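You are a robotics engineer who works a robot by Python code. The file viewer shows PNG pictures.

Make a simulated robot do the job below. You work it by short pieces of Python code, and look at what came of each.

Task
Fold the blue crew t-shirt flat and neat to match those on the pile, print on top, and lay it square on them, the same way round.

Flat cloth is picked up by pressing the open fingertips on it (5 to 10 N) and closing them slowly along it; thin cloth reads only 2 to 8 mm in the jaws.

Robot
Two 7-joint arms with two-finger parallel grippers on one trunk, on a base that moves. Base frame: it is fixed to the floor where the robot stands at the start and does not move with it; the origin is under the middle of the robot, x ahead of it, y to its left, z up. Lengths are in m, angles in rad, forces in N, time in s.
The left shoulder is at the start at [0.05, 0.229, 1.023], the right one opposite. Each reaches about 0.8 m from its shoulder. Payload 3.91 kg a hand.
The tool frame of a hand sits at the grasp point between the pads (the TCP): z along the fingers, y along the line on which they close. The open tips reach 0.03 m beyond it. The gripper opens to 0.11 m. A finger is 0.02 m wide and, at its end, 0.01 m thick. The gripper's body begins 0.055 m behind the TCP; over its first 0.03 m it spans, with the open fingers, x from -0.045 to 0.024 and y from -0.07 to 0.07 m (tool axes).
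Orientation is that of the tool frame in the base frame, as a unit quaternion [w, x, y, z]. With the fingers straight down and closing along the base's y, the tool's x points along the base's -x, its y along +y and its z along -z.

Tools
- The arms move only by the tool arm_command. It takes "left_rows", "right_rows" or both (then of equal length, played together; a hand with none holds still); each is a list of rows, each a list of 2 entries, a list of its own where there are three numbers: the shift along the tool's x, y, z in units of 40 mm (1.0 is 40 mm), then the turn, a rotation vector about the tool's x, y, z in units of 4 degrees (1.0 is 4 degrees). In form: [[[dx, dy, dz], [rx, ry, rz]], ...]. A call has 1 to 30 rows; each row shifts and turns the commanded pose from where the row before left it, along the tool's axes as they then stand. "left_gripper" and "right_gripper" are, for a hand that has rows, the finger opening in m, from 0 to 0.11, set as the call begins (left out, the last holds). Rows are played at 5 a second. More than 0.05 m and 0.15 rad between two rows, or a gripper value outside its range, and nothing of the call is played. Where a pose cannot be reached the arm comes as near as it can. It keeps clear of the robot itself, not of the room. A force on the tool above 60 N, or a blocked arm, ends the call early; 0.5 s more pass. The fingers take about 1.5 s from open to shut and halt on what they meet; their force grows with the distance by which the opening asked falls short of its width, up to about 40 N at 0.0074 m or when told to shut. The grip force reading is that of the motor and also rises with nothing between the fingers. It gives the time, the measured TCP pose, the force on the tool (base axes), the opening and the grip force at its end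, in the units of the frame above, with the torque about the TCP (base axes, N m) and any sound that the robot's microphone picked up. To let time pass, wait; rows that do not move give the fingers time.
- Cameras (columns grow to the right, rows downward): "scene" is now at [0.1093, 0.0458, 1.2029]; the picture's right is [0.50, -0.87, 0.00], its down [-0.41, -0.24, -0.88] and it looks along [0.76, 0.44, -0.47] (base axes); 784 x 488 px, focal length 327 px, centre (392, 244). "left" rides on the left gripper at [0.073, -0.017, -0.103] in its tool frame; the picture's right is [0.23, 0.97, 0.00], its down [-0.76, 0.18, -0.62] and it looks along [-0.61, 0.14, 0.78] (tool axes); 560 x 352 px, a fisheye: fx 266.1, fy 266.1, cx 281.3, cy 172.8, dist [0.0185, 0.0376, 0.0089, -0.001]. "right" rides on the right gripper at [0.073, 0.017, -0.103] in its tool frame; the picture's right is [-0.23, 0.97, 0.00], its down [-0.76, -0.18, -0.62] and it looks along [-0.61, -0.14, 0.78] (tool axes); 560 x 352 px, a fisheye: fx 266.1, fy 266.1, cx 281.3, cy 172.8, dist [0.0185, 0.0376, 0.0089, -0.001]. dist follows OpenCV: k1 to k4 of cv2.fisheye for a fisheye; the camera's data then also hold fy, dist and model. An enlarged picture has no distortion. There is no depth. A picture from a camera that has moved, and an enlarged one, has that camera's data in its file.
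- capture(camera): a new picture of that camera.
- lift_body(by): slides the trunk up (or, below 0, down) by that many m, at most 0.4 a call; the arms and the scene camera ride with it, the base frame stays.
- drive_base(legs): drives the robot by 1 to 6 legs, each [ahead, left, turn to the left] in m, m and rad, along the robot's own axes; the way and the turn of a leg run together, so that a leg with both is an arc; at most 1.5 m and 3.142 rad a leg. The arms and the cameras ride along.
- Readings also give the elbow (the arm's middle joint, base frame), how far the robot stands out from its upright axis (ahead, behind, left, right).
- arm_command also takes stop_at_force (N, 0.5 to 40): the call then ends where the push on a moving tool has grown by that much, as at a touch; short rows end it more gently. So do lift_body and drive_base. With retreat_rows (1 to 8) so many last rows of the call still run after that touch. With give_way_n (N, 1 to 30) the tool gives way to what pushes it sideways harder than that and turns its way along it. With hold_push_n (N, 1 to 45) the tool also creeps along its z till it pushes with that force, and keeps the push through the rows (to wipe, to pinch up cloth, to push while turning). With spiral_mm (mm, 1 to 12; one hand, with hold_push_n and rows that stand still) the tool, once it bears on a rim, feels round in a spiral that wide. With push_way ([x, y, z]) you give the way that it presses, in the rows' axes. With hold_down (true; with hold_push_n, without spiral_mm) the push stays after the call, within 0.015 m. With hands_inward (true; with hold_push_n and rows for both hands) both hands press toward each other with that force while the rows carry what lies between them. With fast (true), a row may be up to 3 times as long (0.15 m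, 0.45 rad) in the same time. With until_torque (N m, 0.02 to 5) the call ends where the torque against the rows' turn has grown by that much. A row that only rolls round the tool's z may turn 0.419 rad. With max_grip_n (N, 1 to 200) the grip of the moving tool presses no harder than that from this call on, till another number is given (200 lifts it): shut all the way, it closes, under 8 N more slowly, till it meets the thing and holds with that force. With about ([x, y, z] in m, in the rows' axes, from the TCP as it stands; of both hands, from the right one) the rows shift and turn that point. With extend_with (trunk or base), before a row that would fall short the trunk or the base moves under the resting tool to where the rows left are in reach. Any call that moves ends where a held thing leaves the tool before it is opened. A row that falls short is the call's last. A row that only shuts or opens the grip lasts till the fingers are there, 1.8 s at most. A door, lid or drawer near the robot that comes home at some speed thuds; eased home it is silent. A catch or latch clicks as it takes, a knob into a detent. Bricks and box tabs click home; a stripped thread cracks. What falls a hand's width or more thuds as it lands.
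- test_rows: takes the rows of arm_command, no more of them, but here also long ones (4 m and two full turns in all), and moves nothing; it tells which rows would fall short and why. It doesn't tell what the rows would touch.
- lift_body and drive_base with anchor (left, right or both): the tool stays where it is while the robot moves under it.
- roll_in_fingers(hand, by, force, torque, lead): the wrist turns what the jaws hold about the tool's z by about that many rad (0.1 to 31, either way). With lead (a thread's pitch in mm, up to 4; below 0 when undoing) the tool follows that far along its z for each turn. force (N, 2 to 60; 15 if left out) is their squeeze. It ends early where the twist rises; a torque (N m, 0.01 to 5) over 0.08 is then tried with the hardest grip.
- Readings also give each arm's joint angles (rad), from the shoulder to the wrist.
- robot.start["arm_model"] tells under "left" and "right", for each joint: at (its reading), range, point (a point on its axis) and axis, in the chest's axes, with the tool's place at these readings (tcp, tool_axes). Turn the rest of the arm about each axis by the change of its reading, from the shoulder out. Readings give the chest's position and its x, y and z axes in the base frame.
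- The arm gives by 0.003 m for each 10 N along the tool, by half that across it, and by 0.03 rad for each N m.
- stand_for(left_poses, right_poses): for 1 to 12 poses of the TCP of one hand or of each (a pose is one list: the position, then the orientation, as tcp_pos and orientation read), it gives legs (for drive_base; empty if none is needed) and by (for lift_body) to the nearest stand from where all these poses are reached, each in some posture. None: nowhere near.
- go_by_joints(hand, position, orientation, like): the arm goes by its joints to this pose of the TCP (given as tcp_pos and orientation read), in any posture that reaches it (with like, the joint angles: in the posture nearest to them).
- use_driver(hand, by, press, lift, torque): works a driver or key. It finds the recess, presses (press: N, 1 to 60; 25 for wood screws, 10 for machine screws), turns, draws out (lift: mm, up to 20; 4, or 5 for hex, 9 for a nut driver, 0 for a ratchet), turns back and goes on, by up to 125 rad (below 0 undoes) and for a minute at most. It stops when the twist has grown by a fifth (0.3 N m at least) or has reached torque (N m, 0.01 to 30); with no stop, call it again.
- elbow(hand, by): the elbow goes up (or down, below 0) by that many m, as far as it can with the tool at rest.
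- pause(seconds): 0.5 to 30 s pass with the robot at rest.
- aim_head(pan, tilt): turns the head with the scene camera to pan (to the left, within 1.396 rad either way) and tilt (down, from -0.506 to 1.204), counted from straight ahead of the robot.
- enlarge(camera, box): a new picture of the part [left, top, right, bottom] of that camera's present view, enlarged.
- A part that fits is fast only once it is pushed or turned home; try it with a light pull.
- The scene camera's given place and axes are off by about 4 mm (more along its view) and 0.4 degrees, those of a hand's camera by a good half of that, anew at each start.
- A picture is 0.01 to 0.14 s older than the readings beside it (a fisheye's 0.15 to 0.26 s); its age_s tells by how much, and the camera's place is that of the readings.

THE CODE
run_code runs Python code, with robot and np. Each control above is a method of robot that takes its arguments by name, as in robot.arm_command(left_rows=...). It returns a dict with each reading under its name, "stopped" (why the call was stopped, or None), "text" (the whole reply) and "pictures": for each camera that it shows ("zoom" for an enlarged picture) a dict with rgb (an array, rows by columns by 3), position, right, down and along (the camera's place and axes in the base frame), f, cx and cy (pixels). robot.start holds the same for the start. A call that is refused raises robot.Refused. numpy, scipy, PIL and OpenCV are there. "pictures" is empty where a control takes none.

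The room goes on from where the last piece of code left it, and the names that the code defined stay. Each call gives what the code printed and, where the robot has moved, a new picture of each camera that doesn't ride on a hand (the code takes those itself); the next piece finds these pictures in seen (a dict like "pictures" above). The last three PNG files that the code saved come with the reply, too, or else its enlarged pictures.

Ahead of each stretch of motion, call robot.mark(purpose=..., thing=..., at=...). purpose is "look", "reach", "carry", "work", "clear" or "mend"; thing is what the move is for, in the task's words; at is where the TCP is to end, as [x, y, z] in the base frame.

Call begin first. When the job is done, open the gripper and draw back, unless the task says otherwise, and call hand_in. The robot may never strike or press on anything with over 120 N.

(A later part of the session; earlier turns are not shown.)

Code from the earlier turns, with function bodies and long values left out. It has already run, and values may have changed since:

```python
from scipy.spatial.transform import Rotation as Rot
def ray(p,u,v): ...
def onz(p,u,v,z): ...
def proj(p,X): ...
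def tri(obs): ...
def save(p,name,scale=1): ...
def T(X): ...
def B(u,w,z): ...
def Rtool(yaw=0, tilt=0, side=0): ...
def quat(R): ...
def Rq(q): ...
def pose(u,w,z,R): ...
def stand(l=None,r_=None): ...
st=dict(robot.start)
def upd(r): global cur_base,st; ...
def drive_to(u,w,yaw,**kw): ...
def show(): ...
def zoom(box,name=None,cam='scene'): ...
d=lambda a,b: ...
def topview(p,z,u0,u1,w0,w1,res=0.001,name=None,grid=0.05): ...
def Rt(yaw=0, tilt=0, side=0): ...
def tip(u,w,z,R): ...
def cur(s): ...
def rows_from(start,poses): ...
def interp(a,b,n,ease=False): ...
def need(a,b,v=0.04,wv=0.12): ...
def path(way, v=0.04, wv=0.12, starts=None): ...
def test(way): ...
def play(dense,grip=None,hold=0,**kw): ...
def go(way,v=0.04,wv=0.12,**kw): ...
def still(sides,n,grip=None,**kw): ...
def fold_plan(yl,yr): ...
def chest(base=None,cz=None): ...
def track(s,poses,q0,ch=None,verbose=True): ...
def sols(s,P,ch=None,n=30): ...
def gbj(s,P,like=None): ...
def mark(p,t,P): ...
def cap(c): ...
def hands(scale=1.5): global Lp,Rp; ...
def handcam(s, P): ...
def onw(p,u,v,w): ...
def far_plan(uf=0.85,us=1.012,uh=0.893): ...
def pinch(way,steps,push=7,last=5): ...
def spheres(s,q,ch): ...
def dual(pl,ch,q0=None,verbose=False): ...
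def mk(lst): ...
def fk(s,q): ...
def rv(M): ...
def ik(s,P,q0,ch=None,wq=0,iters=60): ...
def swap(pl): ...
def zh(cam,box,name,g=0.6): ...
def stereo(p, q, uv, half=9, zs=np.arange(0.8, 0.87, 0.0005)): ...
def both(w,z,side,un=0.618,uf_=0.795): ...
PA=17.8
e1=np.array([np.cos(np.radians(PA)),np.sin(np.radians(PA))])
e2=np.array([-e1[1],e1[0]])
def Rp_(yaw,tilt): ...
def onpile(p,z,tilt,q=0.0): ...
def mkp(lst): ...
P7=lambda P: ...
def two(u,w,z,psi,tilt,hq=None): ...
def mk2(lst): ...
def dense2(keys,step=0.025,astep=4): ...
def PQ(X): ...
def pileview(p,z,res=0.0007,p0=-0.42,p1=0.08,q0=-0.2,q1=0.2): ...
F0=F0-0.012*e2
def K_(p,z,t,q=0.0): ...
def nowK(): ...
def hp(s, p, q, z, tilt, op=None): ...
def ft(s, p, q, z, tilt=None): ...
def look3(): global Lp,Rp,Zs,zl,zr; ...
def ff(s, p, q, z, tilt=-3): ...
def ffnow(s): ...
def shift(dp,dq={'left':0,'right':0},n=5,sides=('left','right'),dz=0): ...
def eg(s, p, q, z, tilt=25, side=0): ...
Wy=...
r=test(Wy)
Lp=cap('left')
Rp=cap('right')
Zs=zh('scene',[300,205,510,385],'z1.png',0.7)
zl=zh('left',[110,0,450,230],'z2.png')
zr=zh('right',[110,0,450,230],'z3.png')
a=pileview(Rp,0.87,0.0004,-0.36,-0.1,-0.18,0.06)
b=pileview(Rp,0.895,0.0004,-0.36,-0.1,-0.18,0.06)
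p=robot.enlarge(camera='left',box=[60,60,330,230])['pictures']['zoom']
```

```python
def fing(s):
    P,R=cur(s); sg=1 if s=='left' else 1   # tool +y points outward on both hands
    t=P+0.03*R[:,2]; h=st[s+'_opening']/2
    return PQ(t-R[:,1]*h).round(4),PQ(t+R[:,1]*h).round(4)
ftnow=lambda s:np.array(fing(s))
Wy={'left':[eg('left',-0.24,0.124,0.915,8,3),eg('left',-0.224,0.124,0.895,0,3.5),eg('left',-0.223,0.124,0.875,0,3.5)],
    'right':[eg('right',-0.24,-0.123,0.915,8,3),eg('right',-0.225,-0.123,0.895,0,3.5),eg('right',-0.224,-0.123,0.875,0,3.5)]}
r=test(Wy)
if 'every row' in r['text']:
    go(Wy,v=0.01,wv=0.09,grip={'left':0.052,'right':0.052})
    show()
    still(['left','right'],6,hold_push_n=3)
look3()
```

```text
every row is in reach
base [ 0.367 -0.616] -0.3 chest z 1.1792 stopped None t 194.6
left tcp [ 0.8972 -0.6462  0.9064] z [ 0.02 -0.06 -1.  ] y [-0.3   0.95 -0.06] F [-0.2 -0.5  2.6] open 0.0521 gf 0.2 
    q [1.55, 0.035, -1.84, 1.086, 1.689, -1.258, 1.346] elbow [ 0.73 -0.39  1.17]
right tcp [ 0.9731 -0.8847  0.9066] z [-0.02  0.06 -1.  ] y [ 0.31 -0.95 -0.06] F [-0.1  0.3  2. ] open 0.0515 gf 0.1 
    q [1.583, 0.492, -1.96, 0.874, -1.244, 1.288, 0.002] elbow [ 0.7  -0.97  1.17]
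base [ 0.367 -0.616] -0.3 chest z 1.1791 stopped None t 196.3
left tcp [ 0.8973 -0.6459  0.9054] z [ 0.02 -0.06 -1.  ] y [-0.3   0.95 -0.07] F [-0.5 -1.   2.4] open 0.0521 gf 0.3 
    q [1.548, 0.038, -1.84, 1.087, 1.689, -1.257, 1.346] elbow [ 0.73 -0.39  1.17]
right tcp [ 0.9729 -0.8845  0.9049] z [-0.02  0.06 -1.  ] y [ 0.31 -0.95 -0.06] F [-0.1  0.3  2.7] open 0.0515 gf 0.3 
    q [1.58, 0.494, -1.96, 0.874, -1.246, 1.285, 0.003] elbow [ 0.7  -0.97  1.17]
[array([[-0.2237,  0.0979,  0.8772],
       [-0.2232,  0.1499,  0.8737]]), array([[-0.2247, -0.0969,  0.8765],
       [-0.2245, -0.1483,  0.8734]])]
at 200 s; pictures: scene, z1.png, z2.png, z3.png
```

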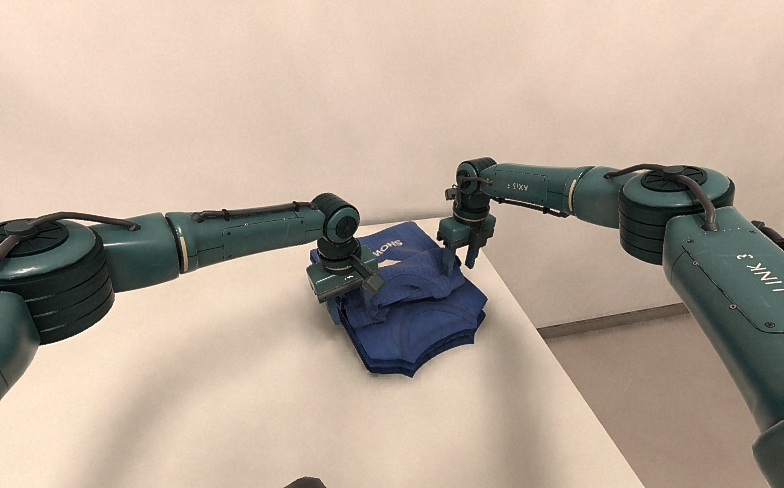

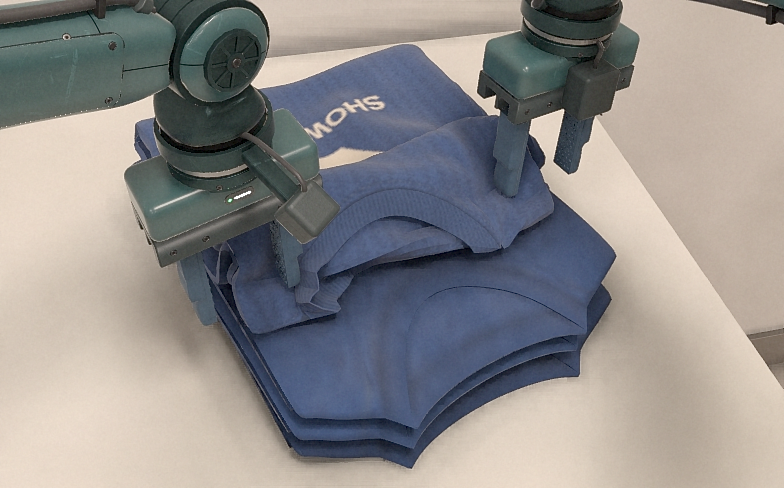

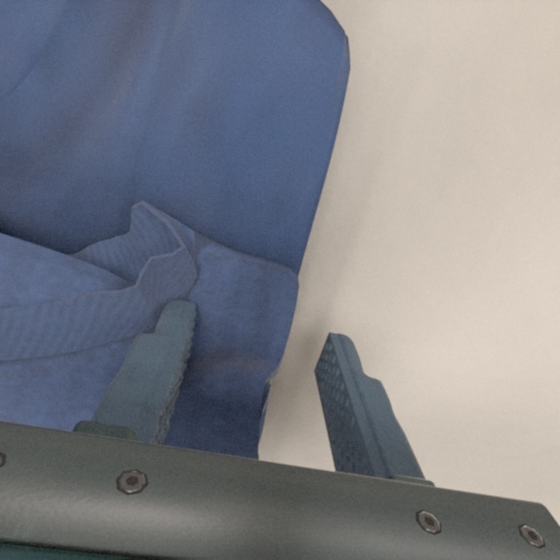

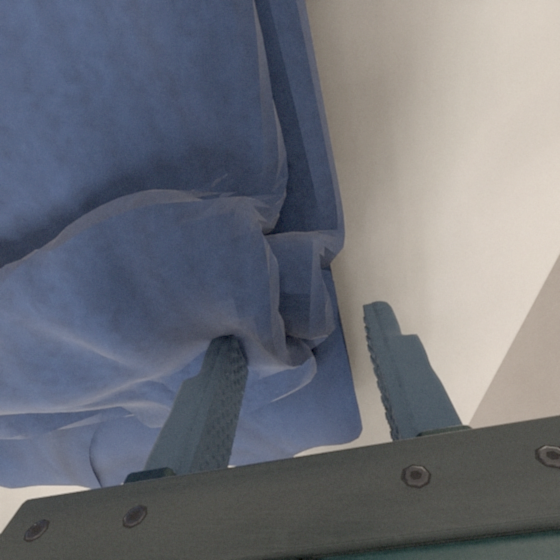

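```python
I0={s:fing(s)[0] for s in('left','right')}
def egi(s,op,side,dz=0):
    sg=1 if s=='left' else -1; t=np.radians(side); p,q,z=I0[s]
    return eg(s,p,q+sg*op/2*np.cos(t),z-op/2*np.sin(t)+dz,0,side)
mark('mend','grip the hem corners of the blue t-shirt',egi('left',0.01,8))
for op,g in((0.04,0.04),(0.028,0.028),(0.017,0.017),(0.011,0.0)):
    go({s:[egi(s,op,8,-0.0003)] for s in I0},v=0.004,wv=0.04,grip={'left':g,'right':g},hold=1 if g else 4)
look3()
```

```text
base [ 0.367 -0.616] -0.3 chest z 1.1791 stopped None t 204.6
left tcp [ 0.9026 -0.6637  0.9057] z [ 0.04 -0.13 -0.99] y [-0.31  0.94 -0.13] F [-1.1  0.3  1.2] open 0.0084 gf 4.7 
    q [1.525, 0.019, -1.806, 1.052, 1.684, -1.213, 1.34] elbow [ 0.73 -0.4   1.16]
right tcp [ 0.9665 -0.8676  0.9057] z [-0.04  0.13 -0.99] y [ 0.31 -0.94 -0.14] F [-0.4  0.1  2.5] open 0.007 gf 7.6 
    q [1.567, 0.501, -1.923, 0.894, -1.203, 1.293, -0.002] elbow [ 0.7  -0.97  1.17]
[array([[-0.2241,  0.0991,  0.8765],
       [-0.2242,  0.1074,  0.8754]]), array([[-0.2255, -0.0988,  0.8765],
       [-0.2254, -0.1057,  0.8755]])]
at 205 s; pictures: scene, z1.png, z2.png, z3.png
```

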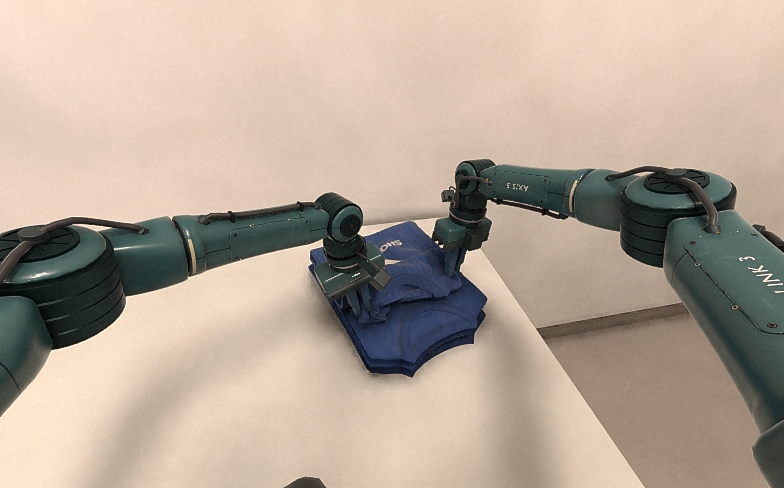

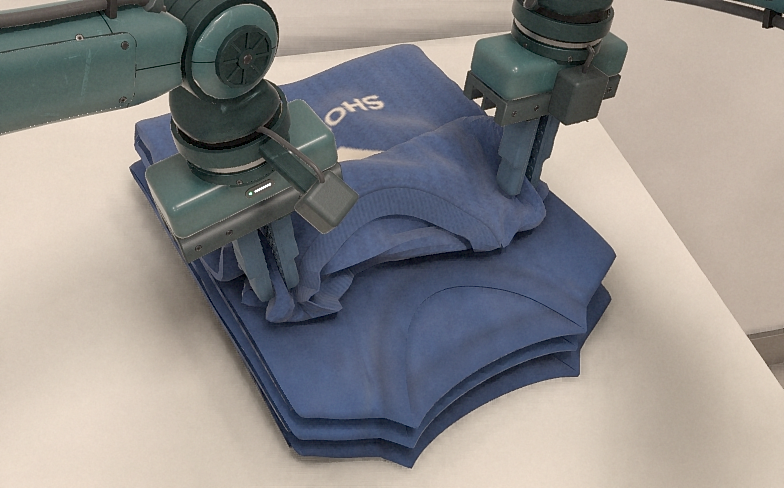

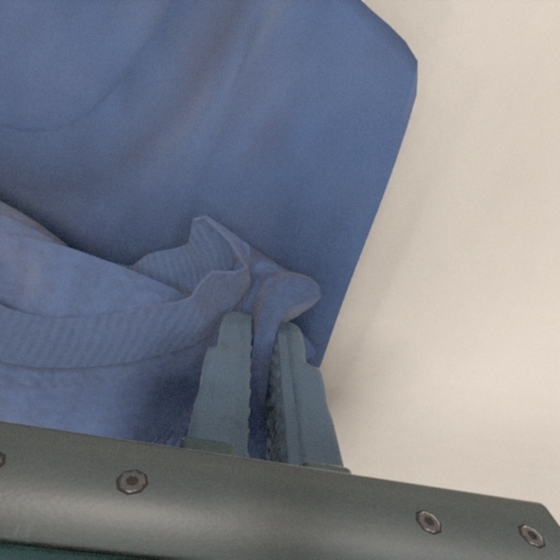

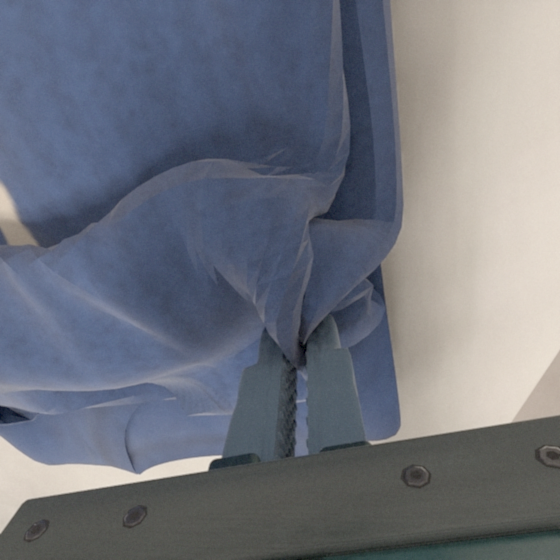

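```python
Wy={'left':[eg('left',-0.226,0.104,0.895,0,8),eg('left',-0.24,0.106,0.915,0,8),eg('left',-0.262,0.108,0.92,0,8)],
    'right':[eg('right',-0.227,-0.103,0.895,0,8),eg('right',-0.24,-0.106,0.915,0,8),eg('right',-0.262,-0.109,0.92,0,8)]}
mark('mend','draw the collar end of the blue t-shirt out flat',eg('left',-0.3,0.11,0.89))
go(Wy,v=0.008,grip={'left':0.0,'right':0.0})
look3()
```

```text
base [ 0.367 -0.616] -0.3 chest z 1.1783 stopped None t 207.3
left tcp [ 0.865  -0.6716  0.9485] z [ 0.05 -0.13 -0.99] y [-0.3   0.94 -0.14] F [ 0.5 -1.  -0.8] open 0.0045 gf 32.1 
    q [1.63, 0.079, -1.796, 1.288, 1.696, -1.239, 1.51] elbow [ 0.73 -0.38  1.19]
right tcp [ 0.9352 -0.8847  0.9483] z [-0.04  0.13 -0.99] y [ 0.3  -0.94 -0.14] F [ 0.4  1.  -0.5] open 0.0064 gf 5.1 
    q [1.682, 0.665, -1.929, 1.157, -1.227, 1.33, 0.103] elbow [ 0.67 -1.02  1.2 ]
[array([[-0.2621,  0.1049,  0.9191],
       [-0.2621,  0.1094,  0.9185]]), array([[-0.2606, -0.1056,  0.919 ],
       [-0.2606, -0.112 ,  0.9181]])]
at 208 s; pictures: scene, z1.png, z2.png, z3.png
```

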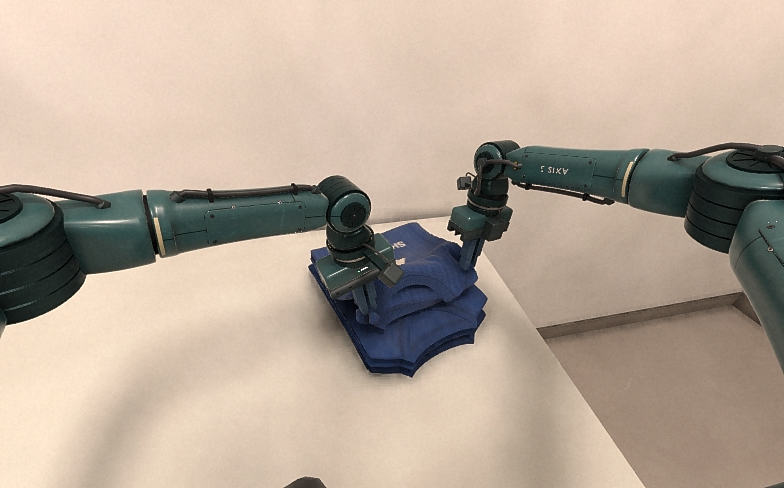

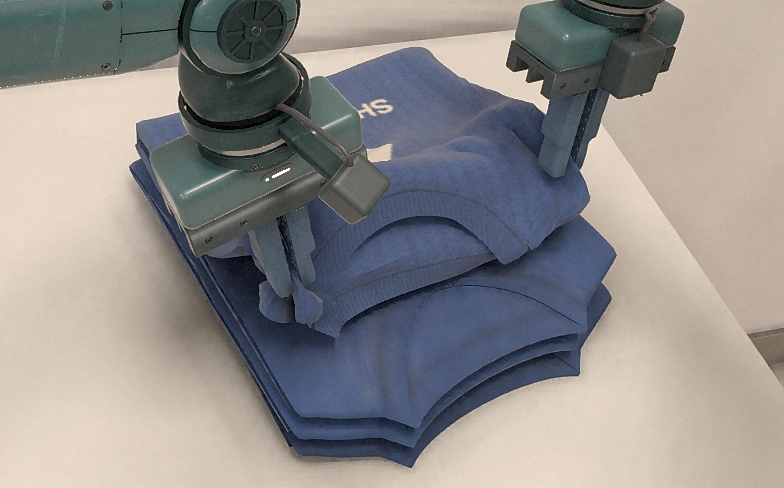

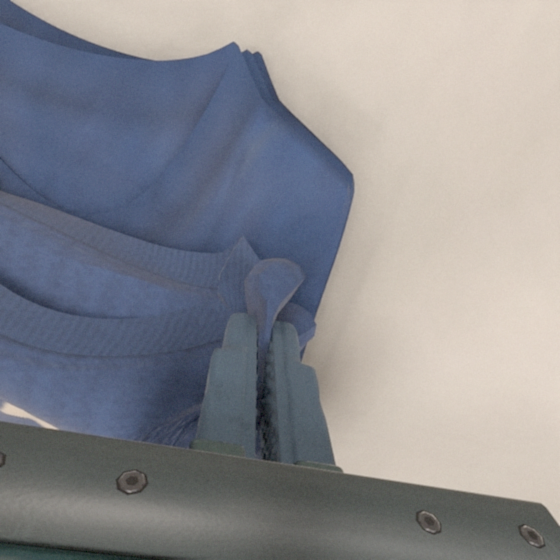

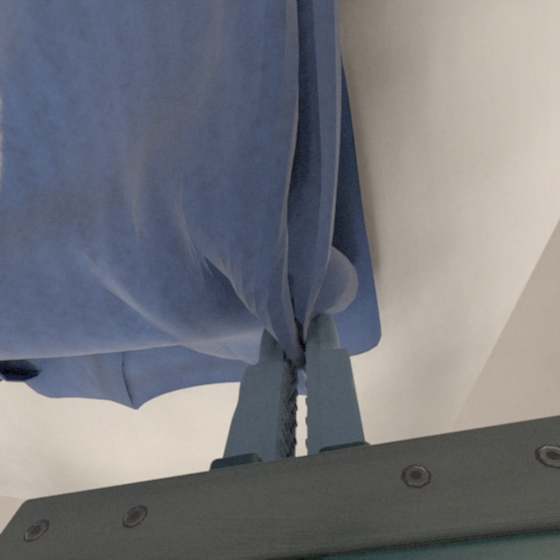

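```python
def zb(cam,box,name,rot=False,top=170,sc=1):
    p=robot.enlarge(camera=cam,box=list(box))['pictures']['zoom']; im=(255*np.clip(p['rgb']/float(top),0,1)**0.7).astype(np.uint8)
    save(np.ascontiguousarray(im[::-1,::-1] if rot else im),name,sc); return p
za=zb('scene',[315,275,415,345],'z1.png'); zb_=zb('scene',[410,235,500,305],'z2.png'); zl=zb('left',[200,80,340,210],'z3.png',True)
```

```text
at 208 s; pictures: z1.png, z2.png, z3.png
```

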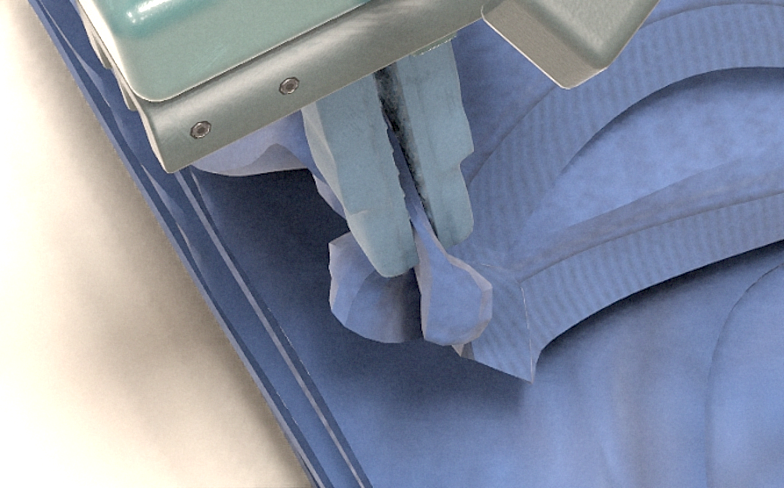

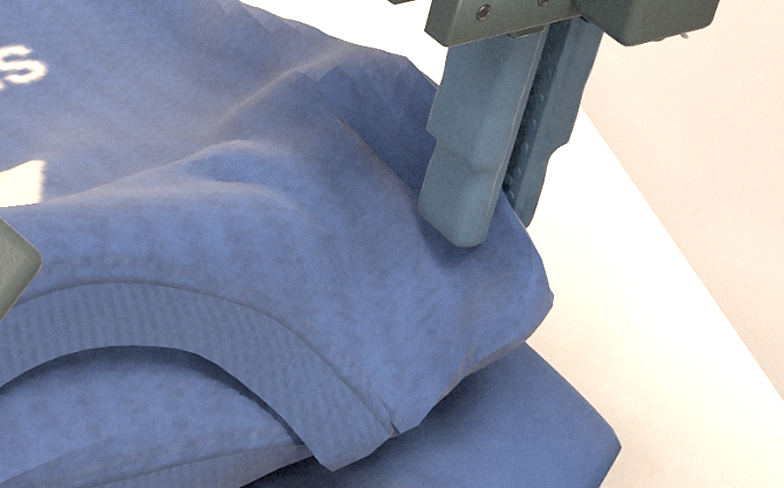

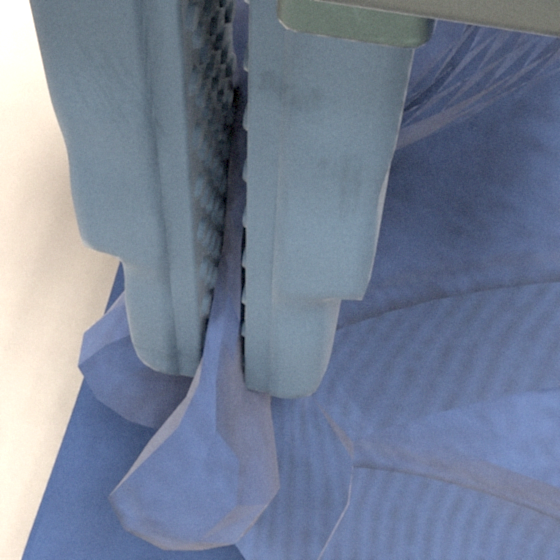

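```python
print('sh r',PQ(onz(zb_,552,295,0.915)).round(3),'neck r',PQ(onz(zb_,335,470,0.905)).round(3))
zl0=robot.enlarge(camera='left',box=[110,0,450,230])['pictures']['zoom']
X,e=tri([(za,533,381),(Lp,*(proj(Lp,onz(zl0,243,236,0.9))[0]))]); print('neck l',PQ(X).round(3),np.round(e,4))
print('hem l',[PQ(onz(za,335,310,z)).round(3) for z in (0.89,0.9,0.91)])
print('fold r',PQ(onz(Zs,412,47,0.885)).round(3),'fold l',PQ(onz(Zs,137,123,0.885)).round(3))
save((255*(Rp['rgb']/255.)**0.6).astype(np.uint8),'r.png',1.6); save(pileview(Zs,0.885,0.0007),'top.png')
```

```text
sh r [-0.295 -0.102  0.915] neck r [-0.31  -0.017  0.905]
neck l [-0.272  0.078  0.848] [0.0092 0.0092]
hem l [array([-0.253,  0.135,  0.89 ]), array([-0.261,  0.138,  0.9  ]), array([-0.269,  0.141,  0.91 ])]
fold r [-0.034 -0.121  0.885] fold l [-0.018  0.141  0.885]
at 208 s; pictures: r.png, top.png
```

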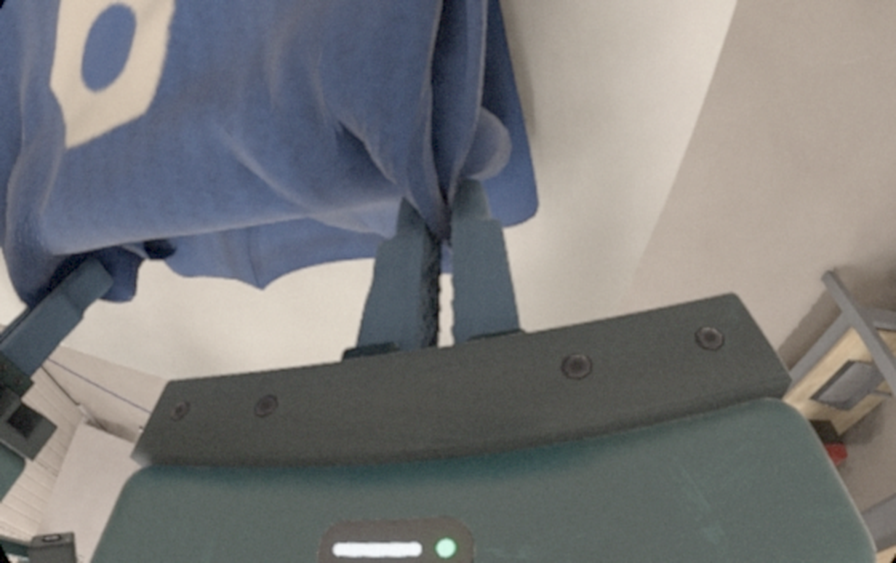

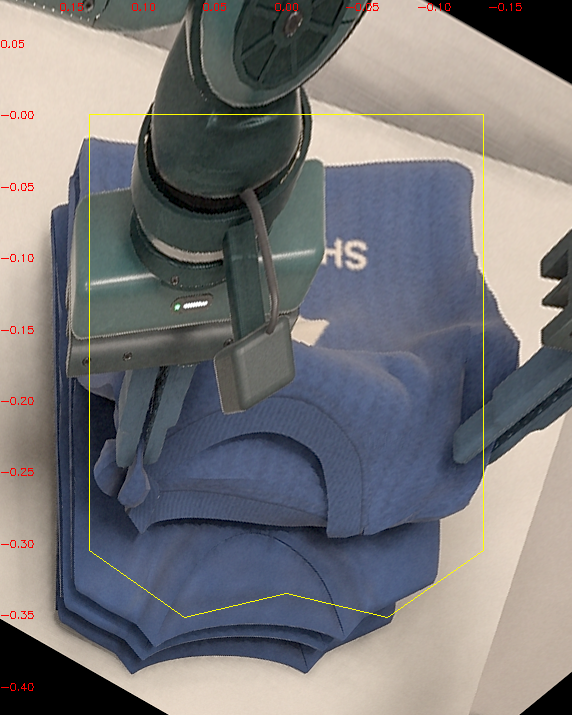

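```python
go({'left':[eg('left',-0.268,0.109,0.945,-4,8)],'right':[eg('right',-0.25,-0.109,0.945,-4,8)]},v=0.008)
show(); Lp=cap('left');Rp=cap('right'); Zs=zh('scene',[300,205,510,385],'z1.png',0.7)
zl=zb('left',[130,20,400,220],'z2.png',True); zr=zb('right',[130,0,400,220],'z3.png')
```

```text
base [ 0.367 -0.616] -0.3 chest z 1.1783 stopped None t 208.9
left tcp [ 0.8618 -0.6706  0.9753] z [-0.03 -0.16 -0.99] y [-0.3   0.94 -0.14] F [ 0.9 -0.9 -0.9] open 0.0045 gf 31.0 
    q [1.644, 0.093, -1.733, 1.258, 1.78, -1.314, 1.449] elbow [ 0.73 -0.38  1.2 ]
right tcp [ 0.9469 -0.8813  0.9757] z [-0.11  0.11 -0.99] y [ 0.3  -0.94 -0.14] F [-0.1  0.9 -0.4] open 0.0064 gf 4.4 
    q [1.703, 0.574, -1.911, 1.0, -1.183, 1.468, 0.044] elbow [ 0.68 -0.99  1.21]
at 209 s; pictures: scene, z1.png, z2.png, z3.png
```

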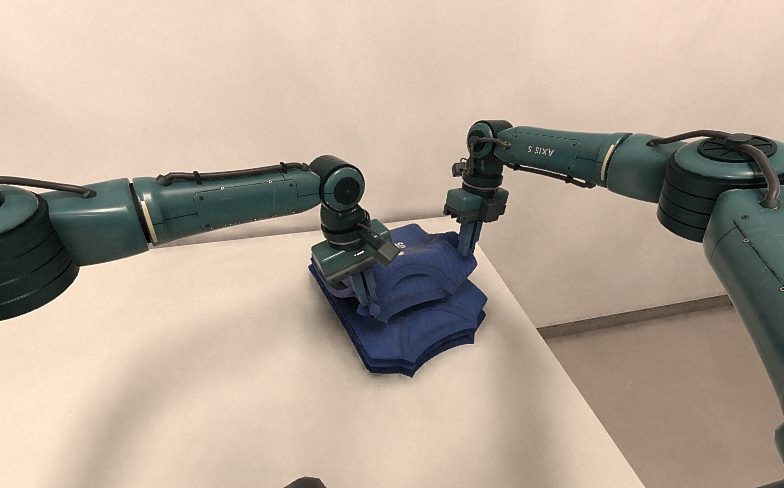

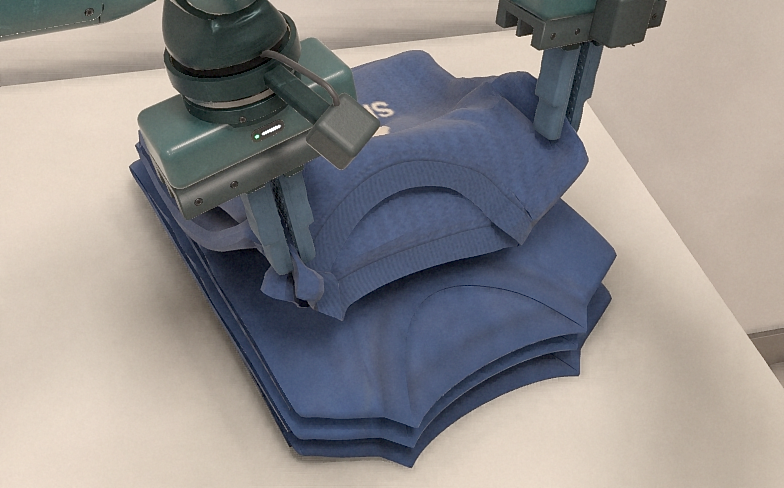

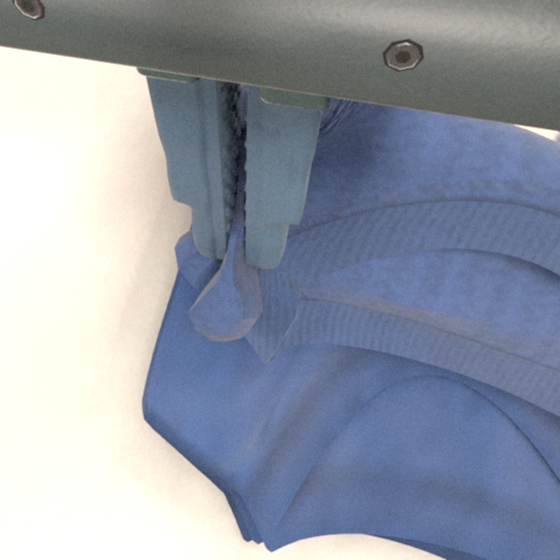

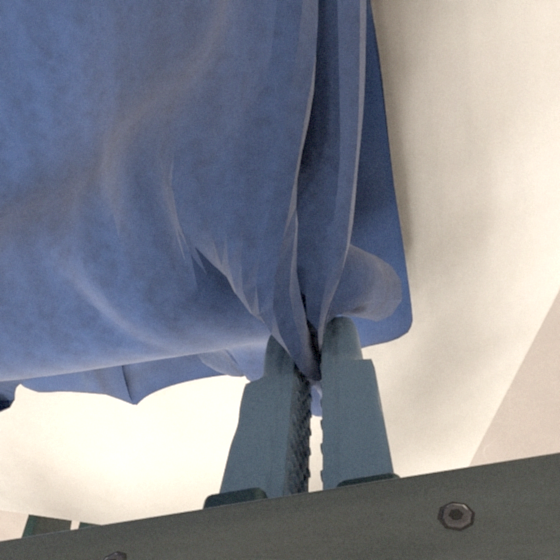

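```python
Wy={'left':[eg('left',-0.31,0.112,0.938,-4,8),eg('left',-0.395,0.114,0.925,-8,8),eg('left',-0.40,0.114,0.90,-10,8)],
    'right':[eg('right',-0.28,-0.111,0.938,-4,8),eg('right',-0.365,-0.113,0.925,-8,8),eg('right',-0.37,-0.113,0.90,-10,8)]}
mark('mend','blue t-shirt: free the curled hem over the front edge of the pile',Wy['left'][-1])
r=test(Wy)
if 'every row' in r['text']: go(Wy,v=0.012)
show(); Lp=cap('left');Rp=cap('right'); Zs=zh('scene',[295,210,535,420],'z1.png',0.7)
zl=zb('left',[130,20,430,220],'z2.png',True); zr=zb('right',[100,0,400,220],'z3.png')
```

```text
every row is in reach
base [ 0.367 -0.616] -0.3 chest z 1.179 stopped None t 212.7
left tcp [ 0.7366 -0.7062  0.9282] z [-0.12 -0.18 -0.98] y [-0.3   0.94 -0.14] F [ 0.6 -1.5 -0.4] open 0.0045 gf 31.0 
    q [1.587, 0.079, -1.792, 1.614, 1.714, -1.171, 1.794] elbow [ 0.73 -0.38  1.18]
right tcp [ 0.8366 -0.9194  0.9288] z [-0.21  0.08 -0.98] y [ 0.3  -0.94 -0.14] F [-0.3  1.2  0.4] open 0.0064 gf 5.6 
    q [1.728, 0.89, -2.014, 1.503, -1.265, 1.396, 0.204] elbow [ 0.62 -1.07  1.2 ]
at 213 s; pictures: scene, z1.png, z2.png, z3.png
```

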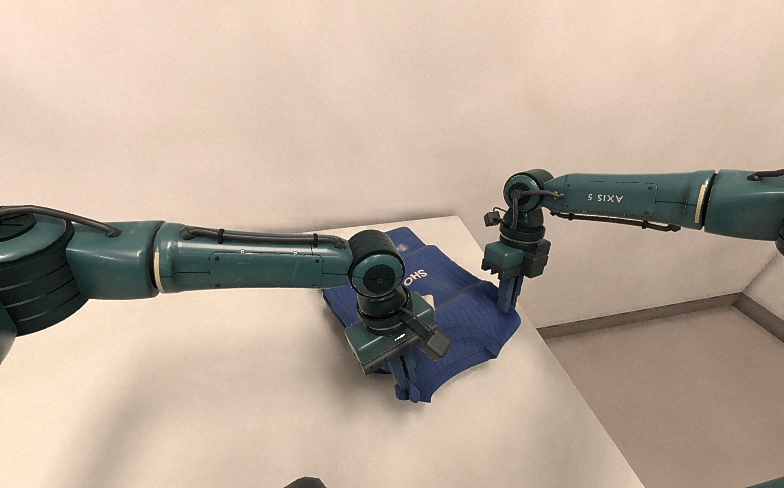

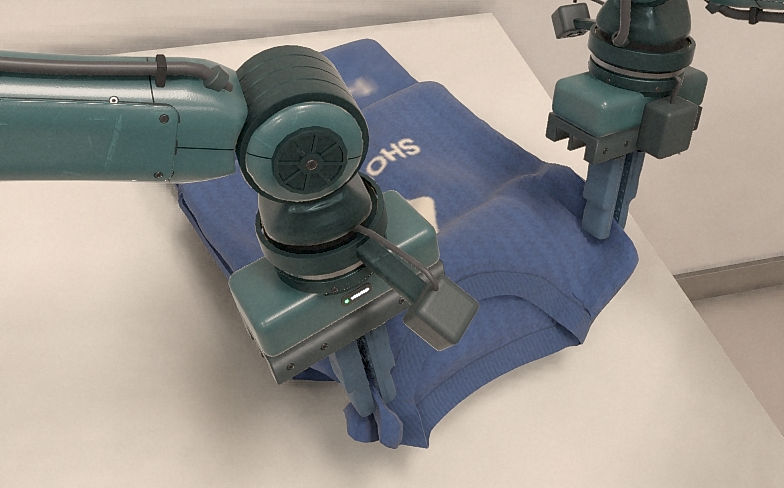

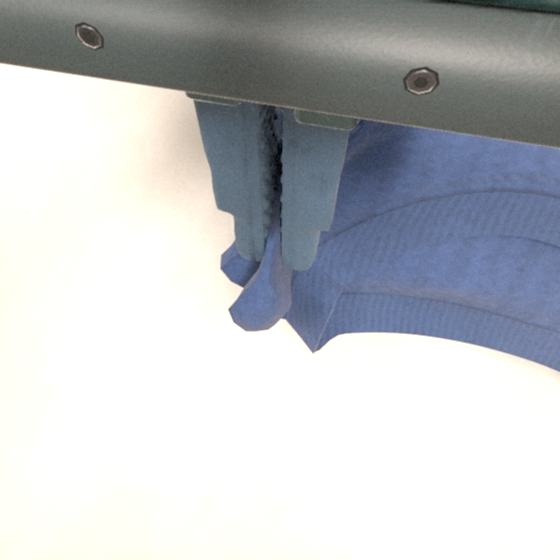

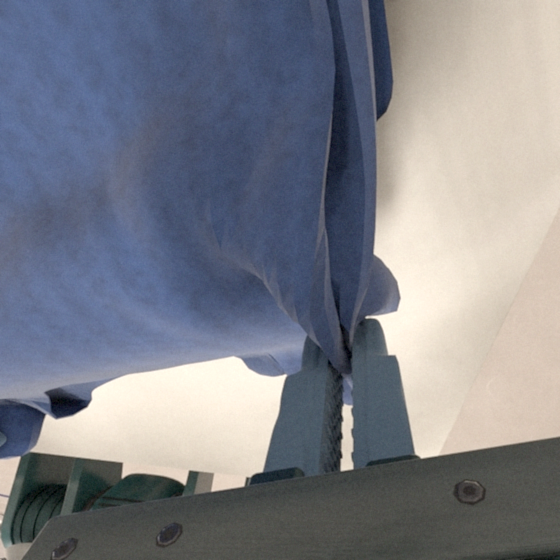

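```python
show()
S=cap('scene')
from PIL import Image
Image.fromarray(S['rgb']).save('s.png')
hands()
print(fing('left'),fing('right'))
```

```text
base [ 0.367 -0.616] -0.3 chest z 1.179 stopped None t 212.7
left tcp [ 0.7366 -0.7062  0.9282] z [-0.12 -0.18 -0.98] y [-0.3   0.94 -0.14] F [ 0.6 -1.5 -0.4] open 0.0045 gf 31.0 
    q [1.587, 0.079, -1.792, 1.614, 1.714, -1.171, 1.794] elbow [ 0.73 -0.38  1.18]
right tcp [ 0.8366 -0.9194  0.9288] z [-0.21  0.08 -0.98] y [ 0.3  -0.94 -0.14] F [-0.3  1.2  0.4] open 0.0064 gf 5.6 
    q [1.728, 0.89, -2.014, 1.503, -1.265, 1.396, 0.204] elbow [ 0.62 -1.07  1.2 ]
(array([-0.4002,  0.1113,  0.8992]), array([-0.4002,  0.1158,  0.8986])) (array([-0.3701, -0.1087,  0.9   ]), array([-0.3701, -0.115 ,  0.8991]))
at 213 s; pictures: s.png, l.png, r.png
```

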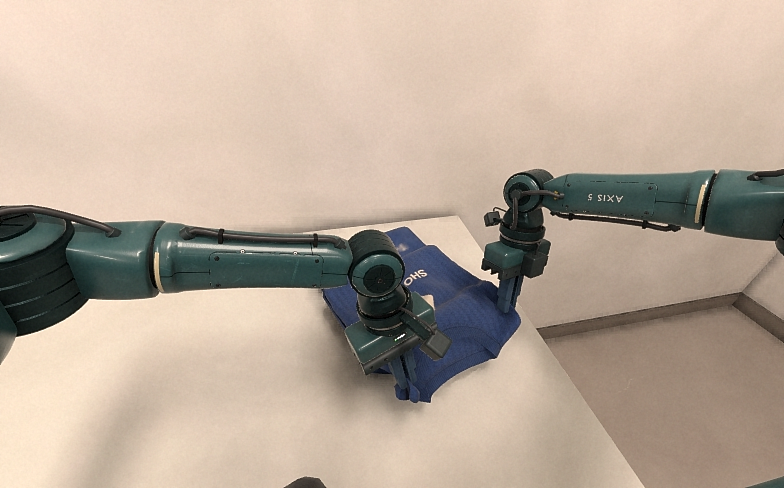

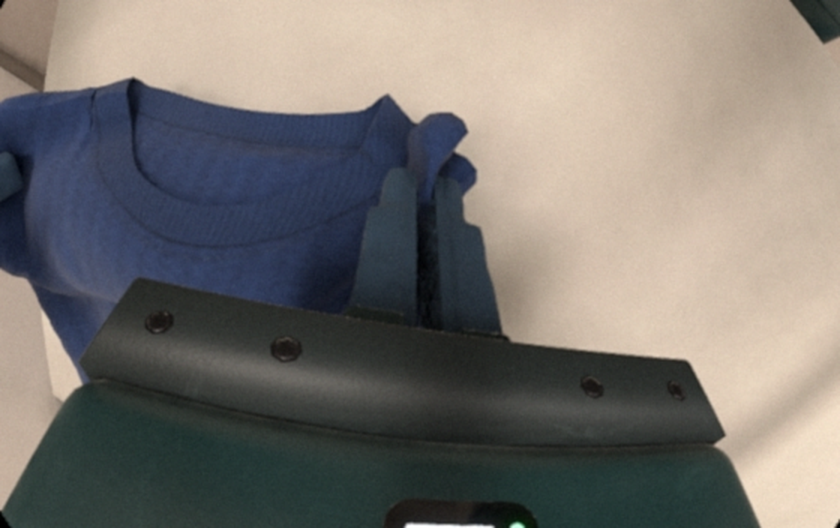

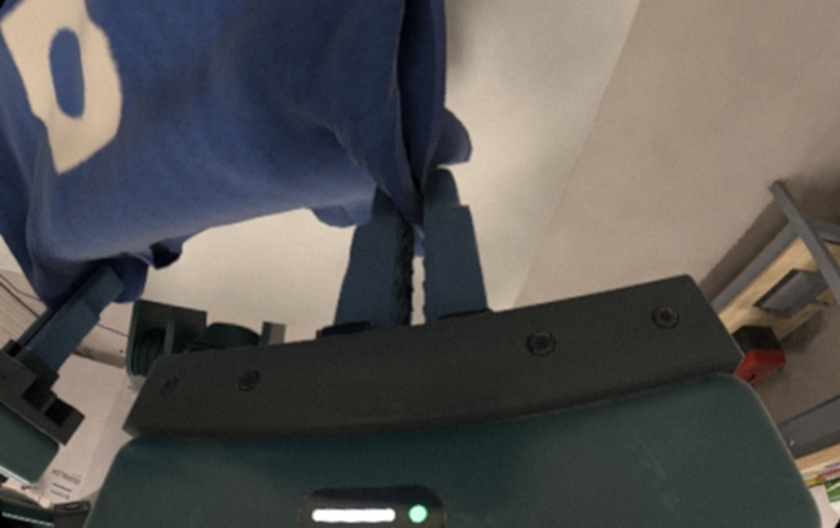

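```python
Z=zh('scene',(300,200,560,420),'z1.png',0.7)
zh('left',(0,0,400,250),'z2.png',0.6)
zh('right',(0,0,400,250),'z3.png',0.5)
```

```text
at 213 s; pictures: z1.png, z2.png, z3.png
```

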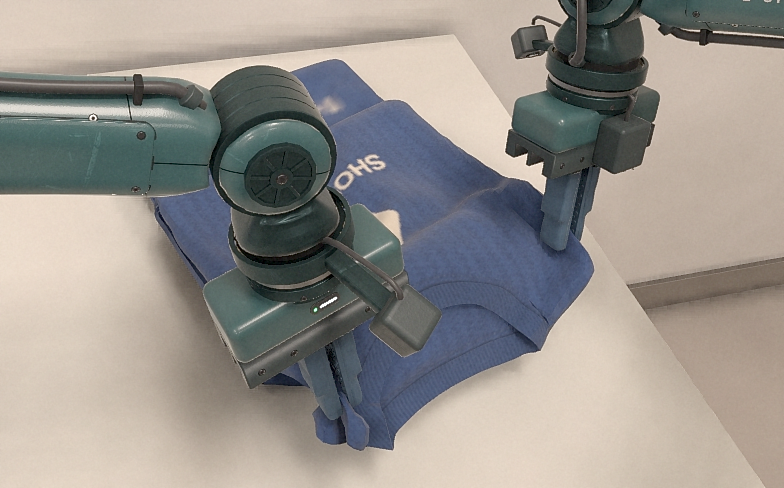

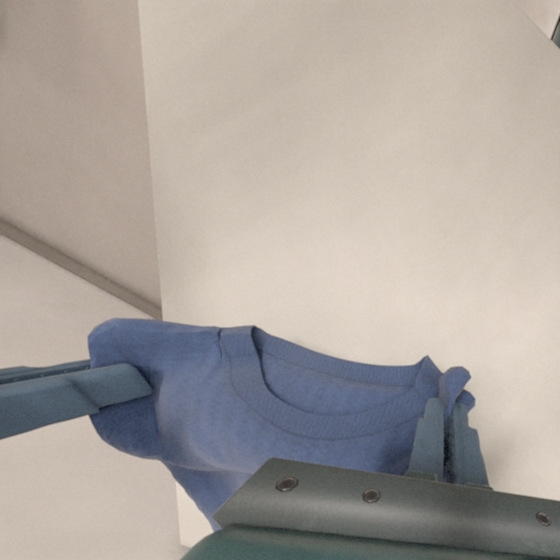

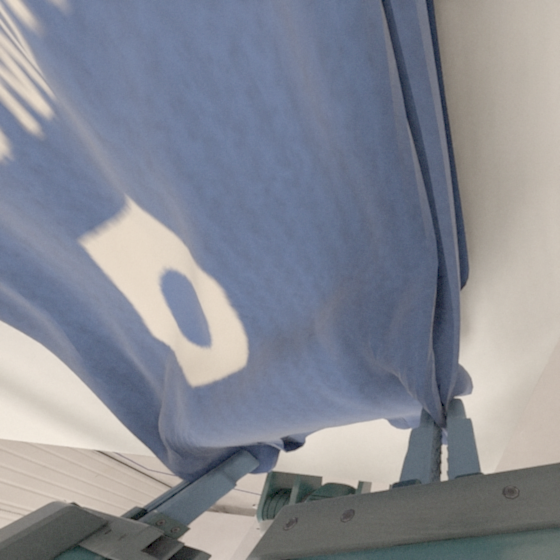

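```python
print(F0,e1,e2,PA)
print({k:v for k,v in st.items() if k not in('text','pictures')})
print(robot.start['arm_model'])
for z in (0.875,0.885):
    print(PQ(onz(Z,402,100,z)),PQ(onz(Z,155,205,z)))
print(PQ(onz(Z,343,61,0.854)))
```

```text
[ 1.14866834 -0.69742555] [0.95212939 0.3056953 ] [-0.3056953   0.95212939] 17.8
{'stopped': None, 'time_s': 212.7, 'left_tcp_pos': [0.9591, -0.3483, 0.9282], 'left_orientation': [-0.055, -0.346, 0.932, -0.095], 'left_force': [1.1, -1.1, -0.4], 'left_wrist_torque': [0.03, 0.04, -0.01], 'left_opening': 0.0045, 'left_finger_force': 31.0, 'left_joint angles': [1.587, 0.079, -1.792, 1.614, 1.714, -1.171, 1.794], 'left_elbow': [0.8221, -0.0522, 1.1789], 'right_tcp_pos': [1.1368, -0.5029, 0.9288], 'right_orientation': [-0.034, 0.928, 0.357, -0.105], 'right_force': [-0.8, 1.0, 0.4], 'right_wrist_torque': [-0.01, -0.01, 0.02], 'right_opening': 0.0064, 'right_finger_force': 5.6, 'right_joint angles': [1.728, 0.89, -2.014, 1.503, -1.265, 1.396, 0.204], 'right_elbow': [1.0031, -0.728, 1.2029], 'trunk travel left (down, up)': [-0.399, 0.104], 'robot x, y, heading': [0.5849, -0.4146, 0.41], 'stands out': [0.59, 0.3, 0.3, 0.53], 'chest position': [0.5838, -0.4097, 1.179], 'chest axes': [[0.9177, 0.3972, 0.0001], [-0.3972, 0.9177, 0.0001], [0.0, -0.0001, 1.0]], 'head pan, tilt': [-0.201, 0.651], 'arm_model': {'left': {'at': [-0.15115, 2.04413, 0.41539, 1.68738, 2.06664, -1.73154, 0.2885], 'range': [[-1.15192, 2.96706], [-0.40143, 2.56563], [-2.56563, 2.56563], [0.03491, 2.51327], [-2.86234, 2.86234], [-2.00713, 2.00713], [-3.00197, 3.00197]], 'point': [[0.05, 0.1646, 0.0], [0.05, 0.229, 0.0], [0.0564, 0.3118, 0.0419], [0.0904, 0.5012, 0.1441], [0.1847, 0.491, 0.1692], [0.3773, 0.4326, 0.2025], [0.3775, 0.4328, 0.1475]], 'axis': [[0.0, -1.0, 0.0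], [0.9886, 0.0, -0.1505], [-0.0686, -0.89, -0.4507], [0.2763, 0.4172, -0.8658], [-0.9441, 0.2862, -0.1634], [-0.2895, -0.9572, -0.0039], [-0.0044, -0.0028, 1.0]], 'slides': [False, False, False, False, False, False, False], 'tcp': [0.3781, 0.4332, 0.0125], 'tool_axes': [[-1.0, 0.0051, -0.0044], [0.0051, 1.0, 0.0028], [0.0044, 0.0028, -1.0]]}, 'right': {'at': [2.51816, 0.12846, -1.98723, 1.24547, -0.61697, 1.68843, -2.17835], 'range': [[-1.15192, 2.96706], [-0.40143, 2.56563], [-2.56563, 2.56563], [0.03491, 2.51327], [-2.86234, 2.86234], [-2.00713, 2.00713], [-3.00197, 3.00197]], 'point': [[0.05, -0.1646, 0.0], [0.05, -0.229, 0.0], [0.1039, -0.2409, 0.0749], [0.2374, -0.2506, 0.2468], [0.2997, -0.1802, 0.2748], [0.4142, -0.0133, 0.3], [0.4143, -0.0129, 0.245]], 'axis': [[0.0, -1.0, 0.0], [0.8118, 0.0, -0.5839], [0.5791, -0.1281, 0.8052], [-0.7122, 0.4012, 0.576], [0.5611, 0.8184, 0.1237], [-0.8249, 0.5652, 0.0023], [0.0016, 0.0065, -1.0]], 'slides': [False, False, False, False, False, False, False], 'tcp': [0.4145, -0.012, 0.11], 'tool_axes': [[-1.0, -0.0069, -0.0017], [-0.0069, 1.0, 0.0065], [0.0016, 0.0065, -1.0]]}}, "left joints allow a turn about the tool's z of": [4.712, -1.222], "right joints allow a turn about the tool's z of": [2.967, -3.142], 'stopped in row 3 (left hand)': "the force on the tool changed by as much as was asked; the commanded pose now lies on the row's line, as far along as the tool got", 'left_mean force': [-1.05, -0.09, 1.42], 'right_mean force': [-0.45, -0.23, 2.34], 'stopped in row 1 (left hand)': 'the held thing left the tool; the commanded pose is now the measured one', 'stopped in row 5 (left hand)': "the force on the tool changed by as much as was asked; the commanded pose now lies on the row's line, as far along as the tool got", 'stopped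 in row 5 (right hand)': "the force on the tool changed by as much as was asked; the commanded pose now lies on the row's line, as far along as the tool got"}
{'left': {'at': [-0.15115, 2.04413, 0.41539, 1.68738, 2.06664, -1.73154, 0.2885], 'range': [[-1.15192, 2.96706], [-0.40143, 2.56563], [-2.56563, 2.56563], [0.03491, 2.51327], [-2.86234, 2.86234], [-2.00713, 2.00713], [-3.00197, 3.00197]], 'point': [[0.05, 0.1646, 0.0], [0.05, 0.229, 0.0], [0.0564, 0.3118, 0.0419], [0.0904, 0.5012, 0.1441], [0.1847, 0.491, 0.1692], [0.3773, 0.4326, 0.2025], [0.3775, 0.4328, 0.1475]], 'axis': [[0.0, -1.0, 0.0], [0.9886, 0.0, -0.1505], [-0.0686, -0.89, -0.4507], [0.2763, 0.4172, -0.8658], [-0.9441, 0.2862, -0.1634], [-0.2895, -0.9572, -0.0039], [-0.0044, -0.0028, 1.0]], 'slides': [False, False, False, False, False, False, False], 'tcp': [0.3781, 0.4332, 0.0125], 'tool_axes': [[-1.0, 0.0051, -0.0044], [0.0051, 1.0, 0.0028], [0.0044, 0.0028, -1.0]]}, 'right': {'at': [2.51816, 0.12846, -1.98723, 1.24547, -0.61697, 1.68843, -2.17835], 'range': [[-1.15192, 2.96706], [-0.40143, 2.56563], [-2.56563, 2.56563], [0.03491, 2.51327], [-2.86234, 2.86234], [-2.00713, 2.00713], [-3.00197, 3.00197]], 'point': [[0.05, -0.1646, 0.0], [0.05, -0.229, 0.0], [0.1039, -0.2409, 0.0749], [0.2374, -0.2506, 0.2468], [0.2997, -0.1802, 0.2748], [0.4142, -0.0133, 0.3], [0.4143, -0.0129, 0.245]], 'axis': [[0.0, -1.0, 0.0], [0.8118, 0.0, -0.5839], [0.5791, -0.1281, 0.8052], [-0.7122, 0.4012, 0.576], [0.5611, 0.8184, 0.1237], [-0.8249, 0.5652, 0.0023], [0.0016, 0.0065, -1.0]], 'slides': [False, False, False, False, False, False, False], 'tcp': [0.4145, -0.012, 0.11], 'tool_axes': [[-1.0, -0.0069, -0.0017], [-0.0069, 1.0, 0.0065], [0.0016, 0.0065, -1.0]]}}
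[-0.12877772 -0.12289984  0.875     ] [-0.14562548  0.16005806  0.875     ]
[-0.1390607  -0.11457368  0.885     ] [-0.15555008  0.16236512  0.885     ]
[-0.00932167 -0.12394877  0.854     ]
at 213 s; pictures: none, as the robot has not moved
```

```python
def plan(t0,t1,pe=-0.03):
    pl={}
    for s,sg,p0 in(('left',1,-0.40),('right',-1,-0.37)):
        pl[s]=[eg(s,p0,sg*0.114,0.93,-5,8),eg(s,-0.3,sg*0.125,0.94,5,8),eg(s,-0.2,sg*0.13,0.92,t0*0.8,8),eg(s,-0.165,sg*0.13,0.868,t0,8),eg(s,-0.165,sg*0.115,0.868,t0,8),eg(s,-0.10,sg*0.115,0.89,(t0+t1)/2,8),eg(s,pe,sg*0.115,0.878,t1,8)]
    return pl
for base in [(0.367,-0.616,-0.3),(0.39,-0.616,-0.3),(0.39,-0.616,-8),(0.39,-0.616,8)]:
  for cz in (1.18,1.12,1.06,1.0):
    out=[]
    for t0,t1 in((15,30),(20,35),(25,40),(25,45)):
        r=dual(plan(t0,t1),chest(base,cz)); out.append(r[:3])
    print(base,cz,out)
```

```text
(0.367, -0.616, -0.3) 1.18 [(np.float64(0.054), np.float64(0.23), np.float64(0.094)), (np.float64(0.038), np.float64(0.0), np.float64(0.093)), (np.float64(0.027), np.float64(0.3), np.float64(0.092)), (np.float64(0.009), np.float64(0.21), np.float64(0.095))]
(0.367, -0.616, -0.3) 1.12 [(np.float64(0.04), np.float64(0.0), np.float64(0.096)), (np.float64(0.023), np.float64(0.06), np.float64(0.096)), (np.float64(0.009), np.float64(0.23), np.float64(0.097)), (np.float64(0.0), np.float64(0.37), np.float64(0.099))]
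(0.367, -0.616, -0.3) 1.06 [(np.float64(0.036), np.float64(0.0), np.float64(0.097)), (np.float64(0.018), np.float64(0.06), np.float64(0.097)), (np.float64(0.002), np.float64(0.1), np.float64(0.1)), (np.float64(0.0), np.float64(0.32), np.float64(0.099))]
(0.367, -0.616, -0.3) 1.0 [(np.float64(0.04), np.float64(0.22), np.float64(0.097)), (np.float64(0.022), np.float64(0.0), np.float64(0.097)), (np.float64(0.003), np.float64(0.15), np.float64(0.099)), (np.float64(0.0), np.float64(0.22), np.float64(0.099))]
(0.39, -0.616, -0.3) 1.18 [(np.float64(0.022), np.float64(0.07), np.float64(0.098)), (np.float64(0.008), np.float64(0.22), np.float64(0.099)), (np.float64(0.0), np.float64(0.38), np.float64(0.1)), (np.float64(0.0), np.float64(0.43), np.float64(0.099))]
(0.39, -0.616, -0.3) 1.12 [(np.float64(0.016), np.float64(0.3), np.float64(0.099)), (np.float64(0.0), np.float64(0.3), np.float64(0.102)), (np.float64(0.0), np.float64(0.42), np.float64(0.1)), (np.float64(0.0), np.float64(0.42), np.float64(0.099))]
(0.39, -0.616, -0.3) 1.06 [(np.float64(0.013), np.float64(0.3), np.float64(0.1)), (np.float64(0.0), np.float64(0.32), np.float64(0.102)), (np.float64(0.0), np.float64(0.32), np.float64(0.1)), (np.float64(0.0), np.float64(0.32), np.float64(0.099))]
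(0.39, -0.616, -0.3) 1.0 [(np.float64(0.013), np.float64(0.05), np.float64(0.1)), (np.float64(0.0), np.float64(0.22), np.float64(0.102)), (np.float64(0.0), np.float64(0.22), np.float64(0.1)), (np.float64(0.0), np.float64(0.22), np.float64(0.099))]
(0.39, -0.616, -8) 1.18 [(np.float64(0.064), np.float64(0.22), np.float64(0.094)), (np.float64(0.049), np.float64(0.0), np.float64(0.092)), (np.float64(0.033), np.float64(0.05), np.float64(0.091)), (np.float64(0.025), np.float64(0.3), np.float64(0.09))]
(0.39, -0.616, -8) 1.12 [(np.float64(0.052), np.float64(0.12), np.float64(0.096)), (np.float64(0.035), np.float64(0.0), np.float64(0.094)), (np.float64(0.022), np.float64(0.3), np.float64(0.094)), (np.float64(0.002), np.float64(0.1), np.float64(0.098))]
(0.39, -0.616, -8) 1.06 [(np.float64(0.047), np.float64(0.11), np.float64(0.097)), (np.float64(0.029), np.float64(0.0), np.float64(0.096)), (np.float64(0.015), np.float64(0.3), np.float64(0.096)), (np.float64(0.0), np.float64(0.31), np.float64(0.099))]
(0.39, -0.616, -8) 1.0 [(np.float64(0.049), np.float64(0.24), np.float64(0.097)), (np.float64(0.031), np.float64(0.0), np.float64(0.096)), (np.float64(0.016), np.float64(0.27), np.float64(0.096)), (np.float64(0.0), np.float64(0.27), np.float64(0.099))]
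(0.39, -0.616, 8) 1.18 [(np.float64(0.006), np.float64(0.0), np.float64(0.105)), (np.float64(0.0), np.float64(0.04), np.float64(0.102)), (np.float64(0.0), np.float64(0.11), np.float64(0.1)), (np.float64(0.0), np.float64(0.14), np.float64(0.099))]
(0.39, -0.616, 8) 1.12 [(np.float64(0.0), np.float64(0.03), np.float64(0.104)), (np.float64(0.0), np.float64(0.13), np.float64(0.102)), (np.float64(0.0), np.float64(0.18), np.float64(0.1)), (np.float64(0.0), np.float64(0.2), np.float64(0.099))]
(0.39, -0.616, 8) 1.06 [(np.float64(0.0), np.float64(0.06), np.float64(0.104)), (np.float64(0.0), np.float64(0.15), np.float64(0.102)), (np.float64(0.0), np.float64(0.2), np.float64(0.1)), (np.float64(0.0), np.float64(0.23), np.float64(0.099))]
(0.39, -0.616, 8) 1.0 [(np.float64(0.0), np.float64(0.0), np.float64(0.104)), (np.float64(0.0), np.float64(0.13), np.float64(0.102)), (np.float64(0.0), np.float64(0.13), np.float64(0.1)), (np.float64(0.0), np.float64(0.13), np.float64(0.099))]
at 213 s; pictures: none, as the robot has not moved
```

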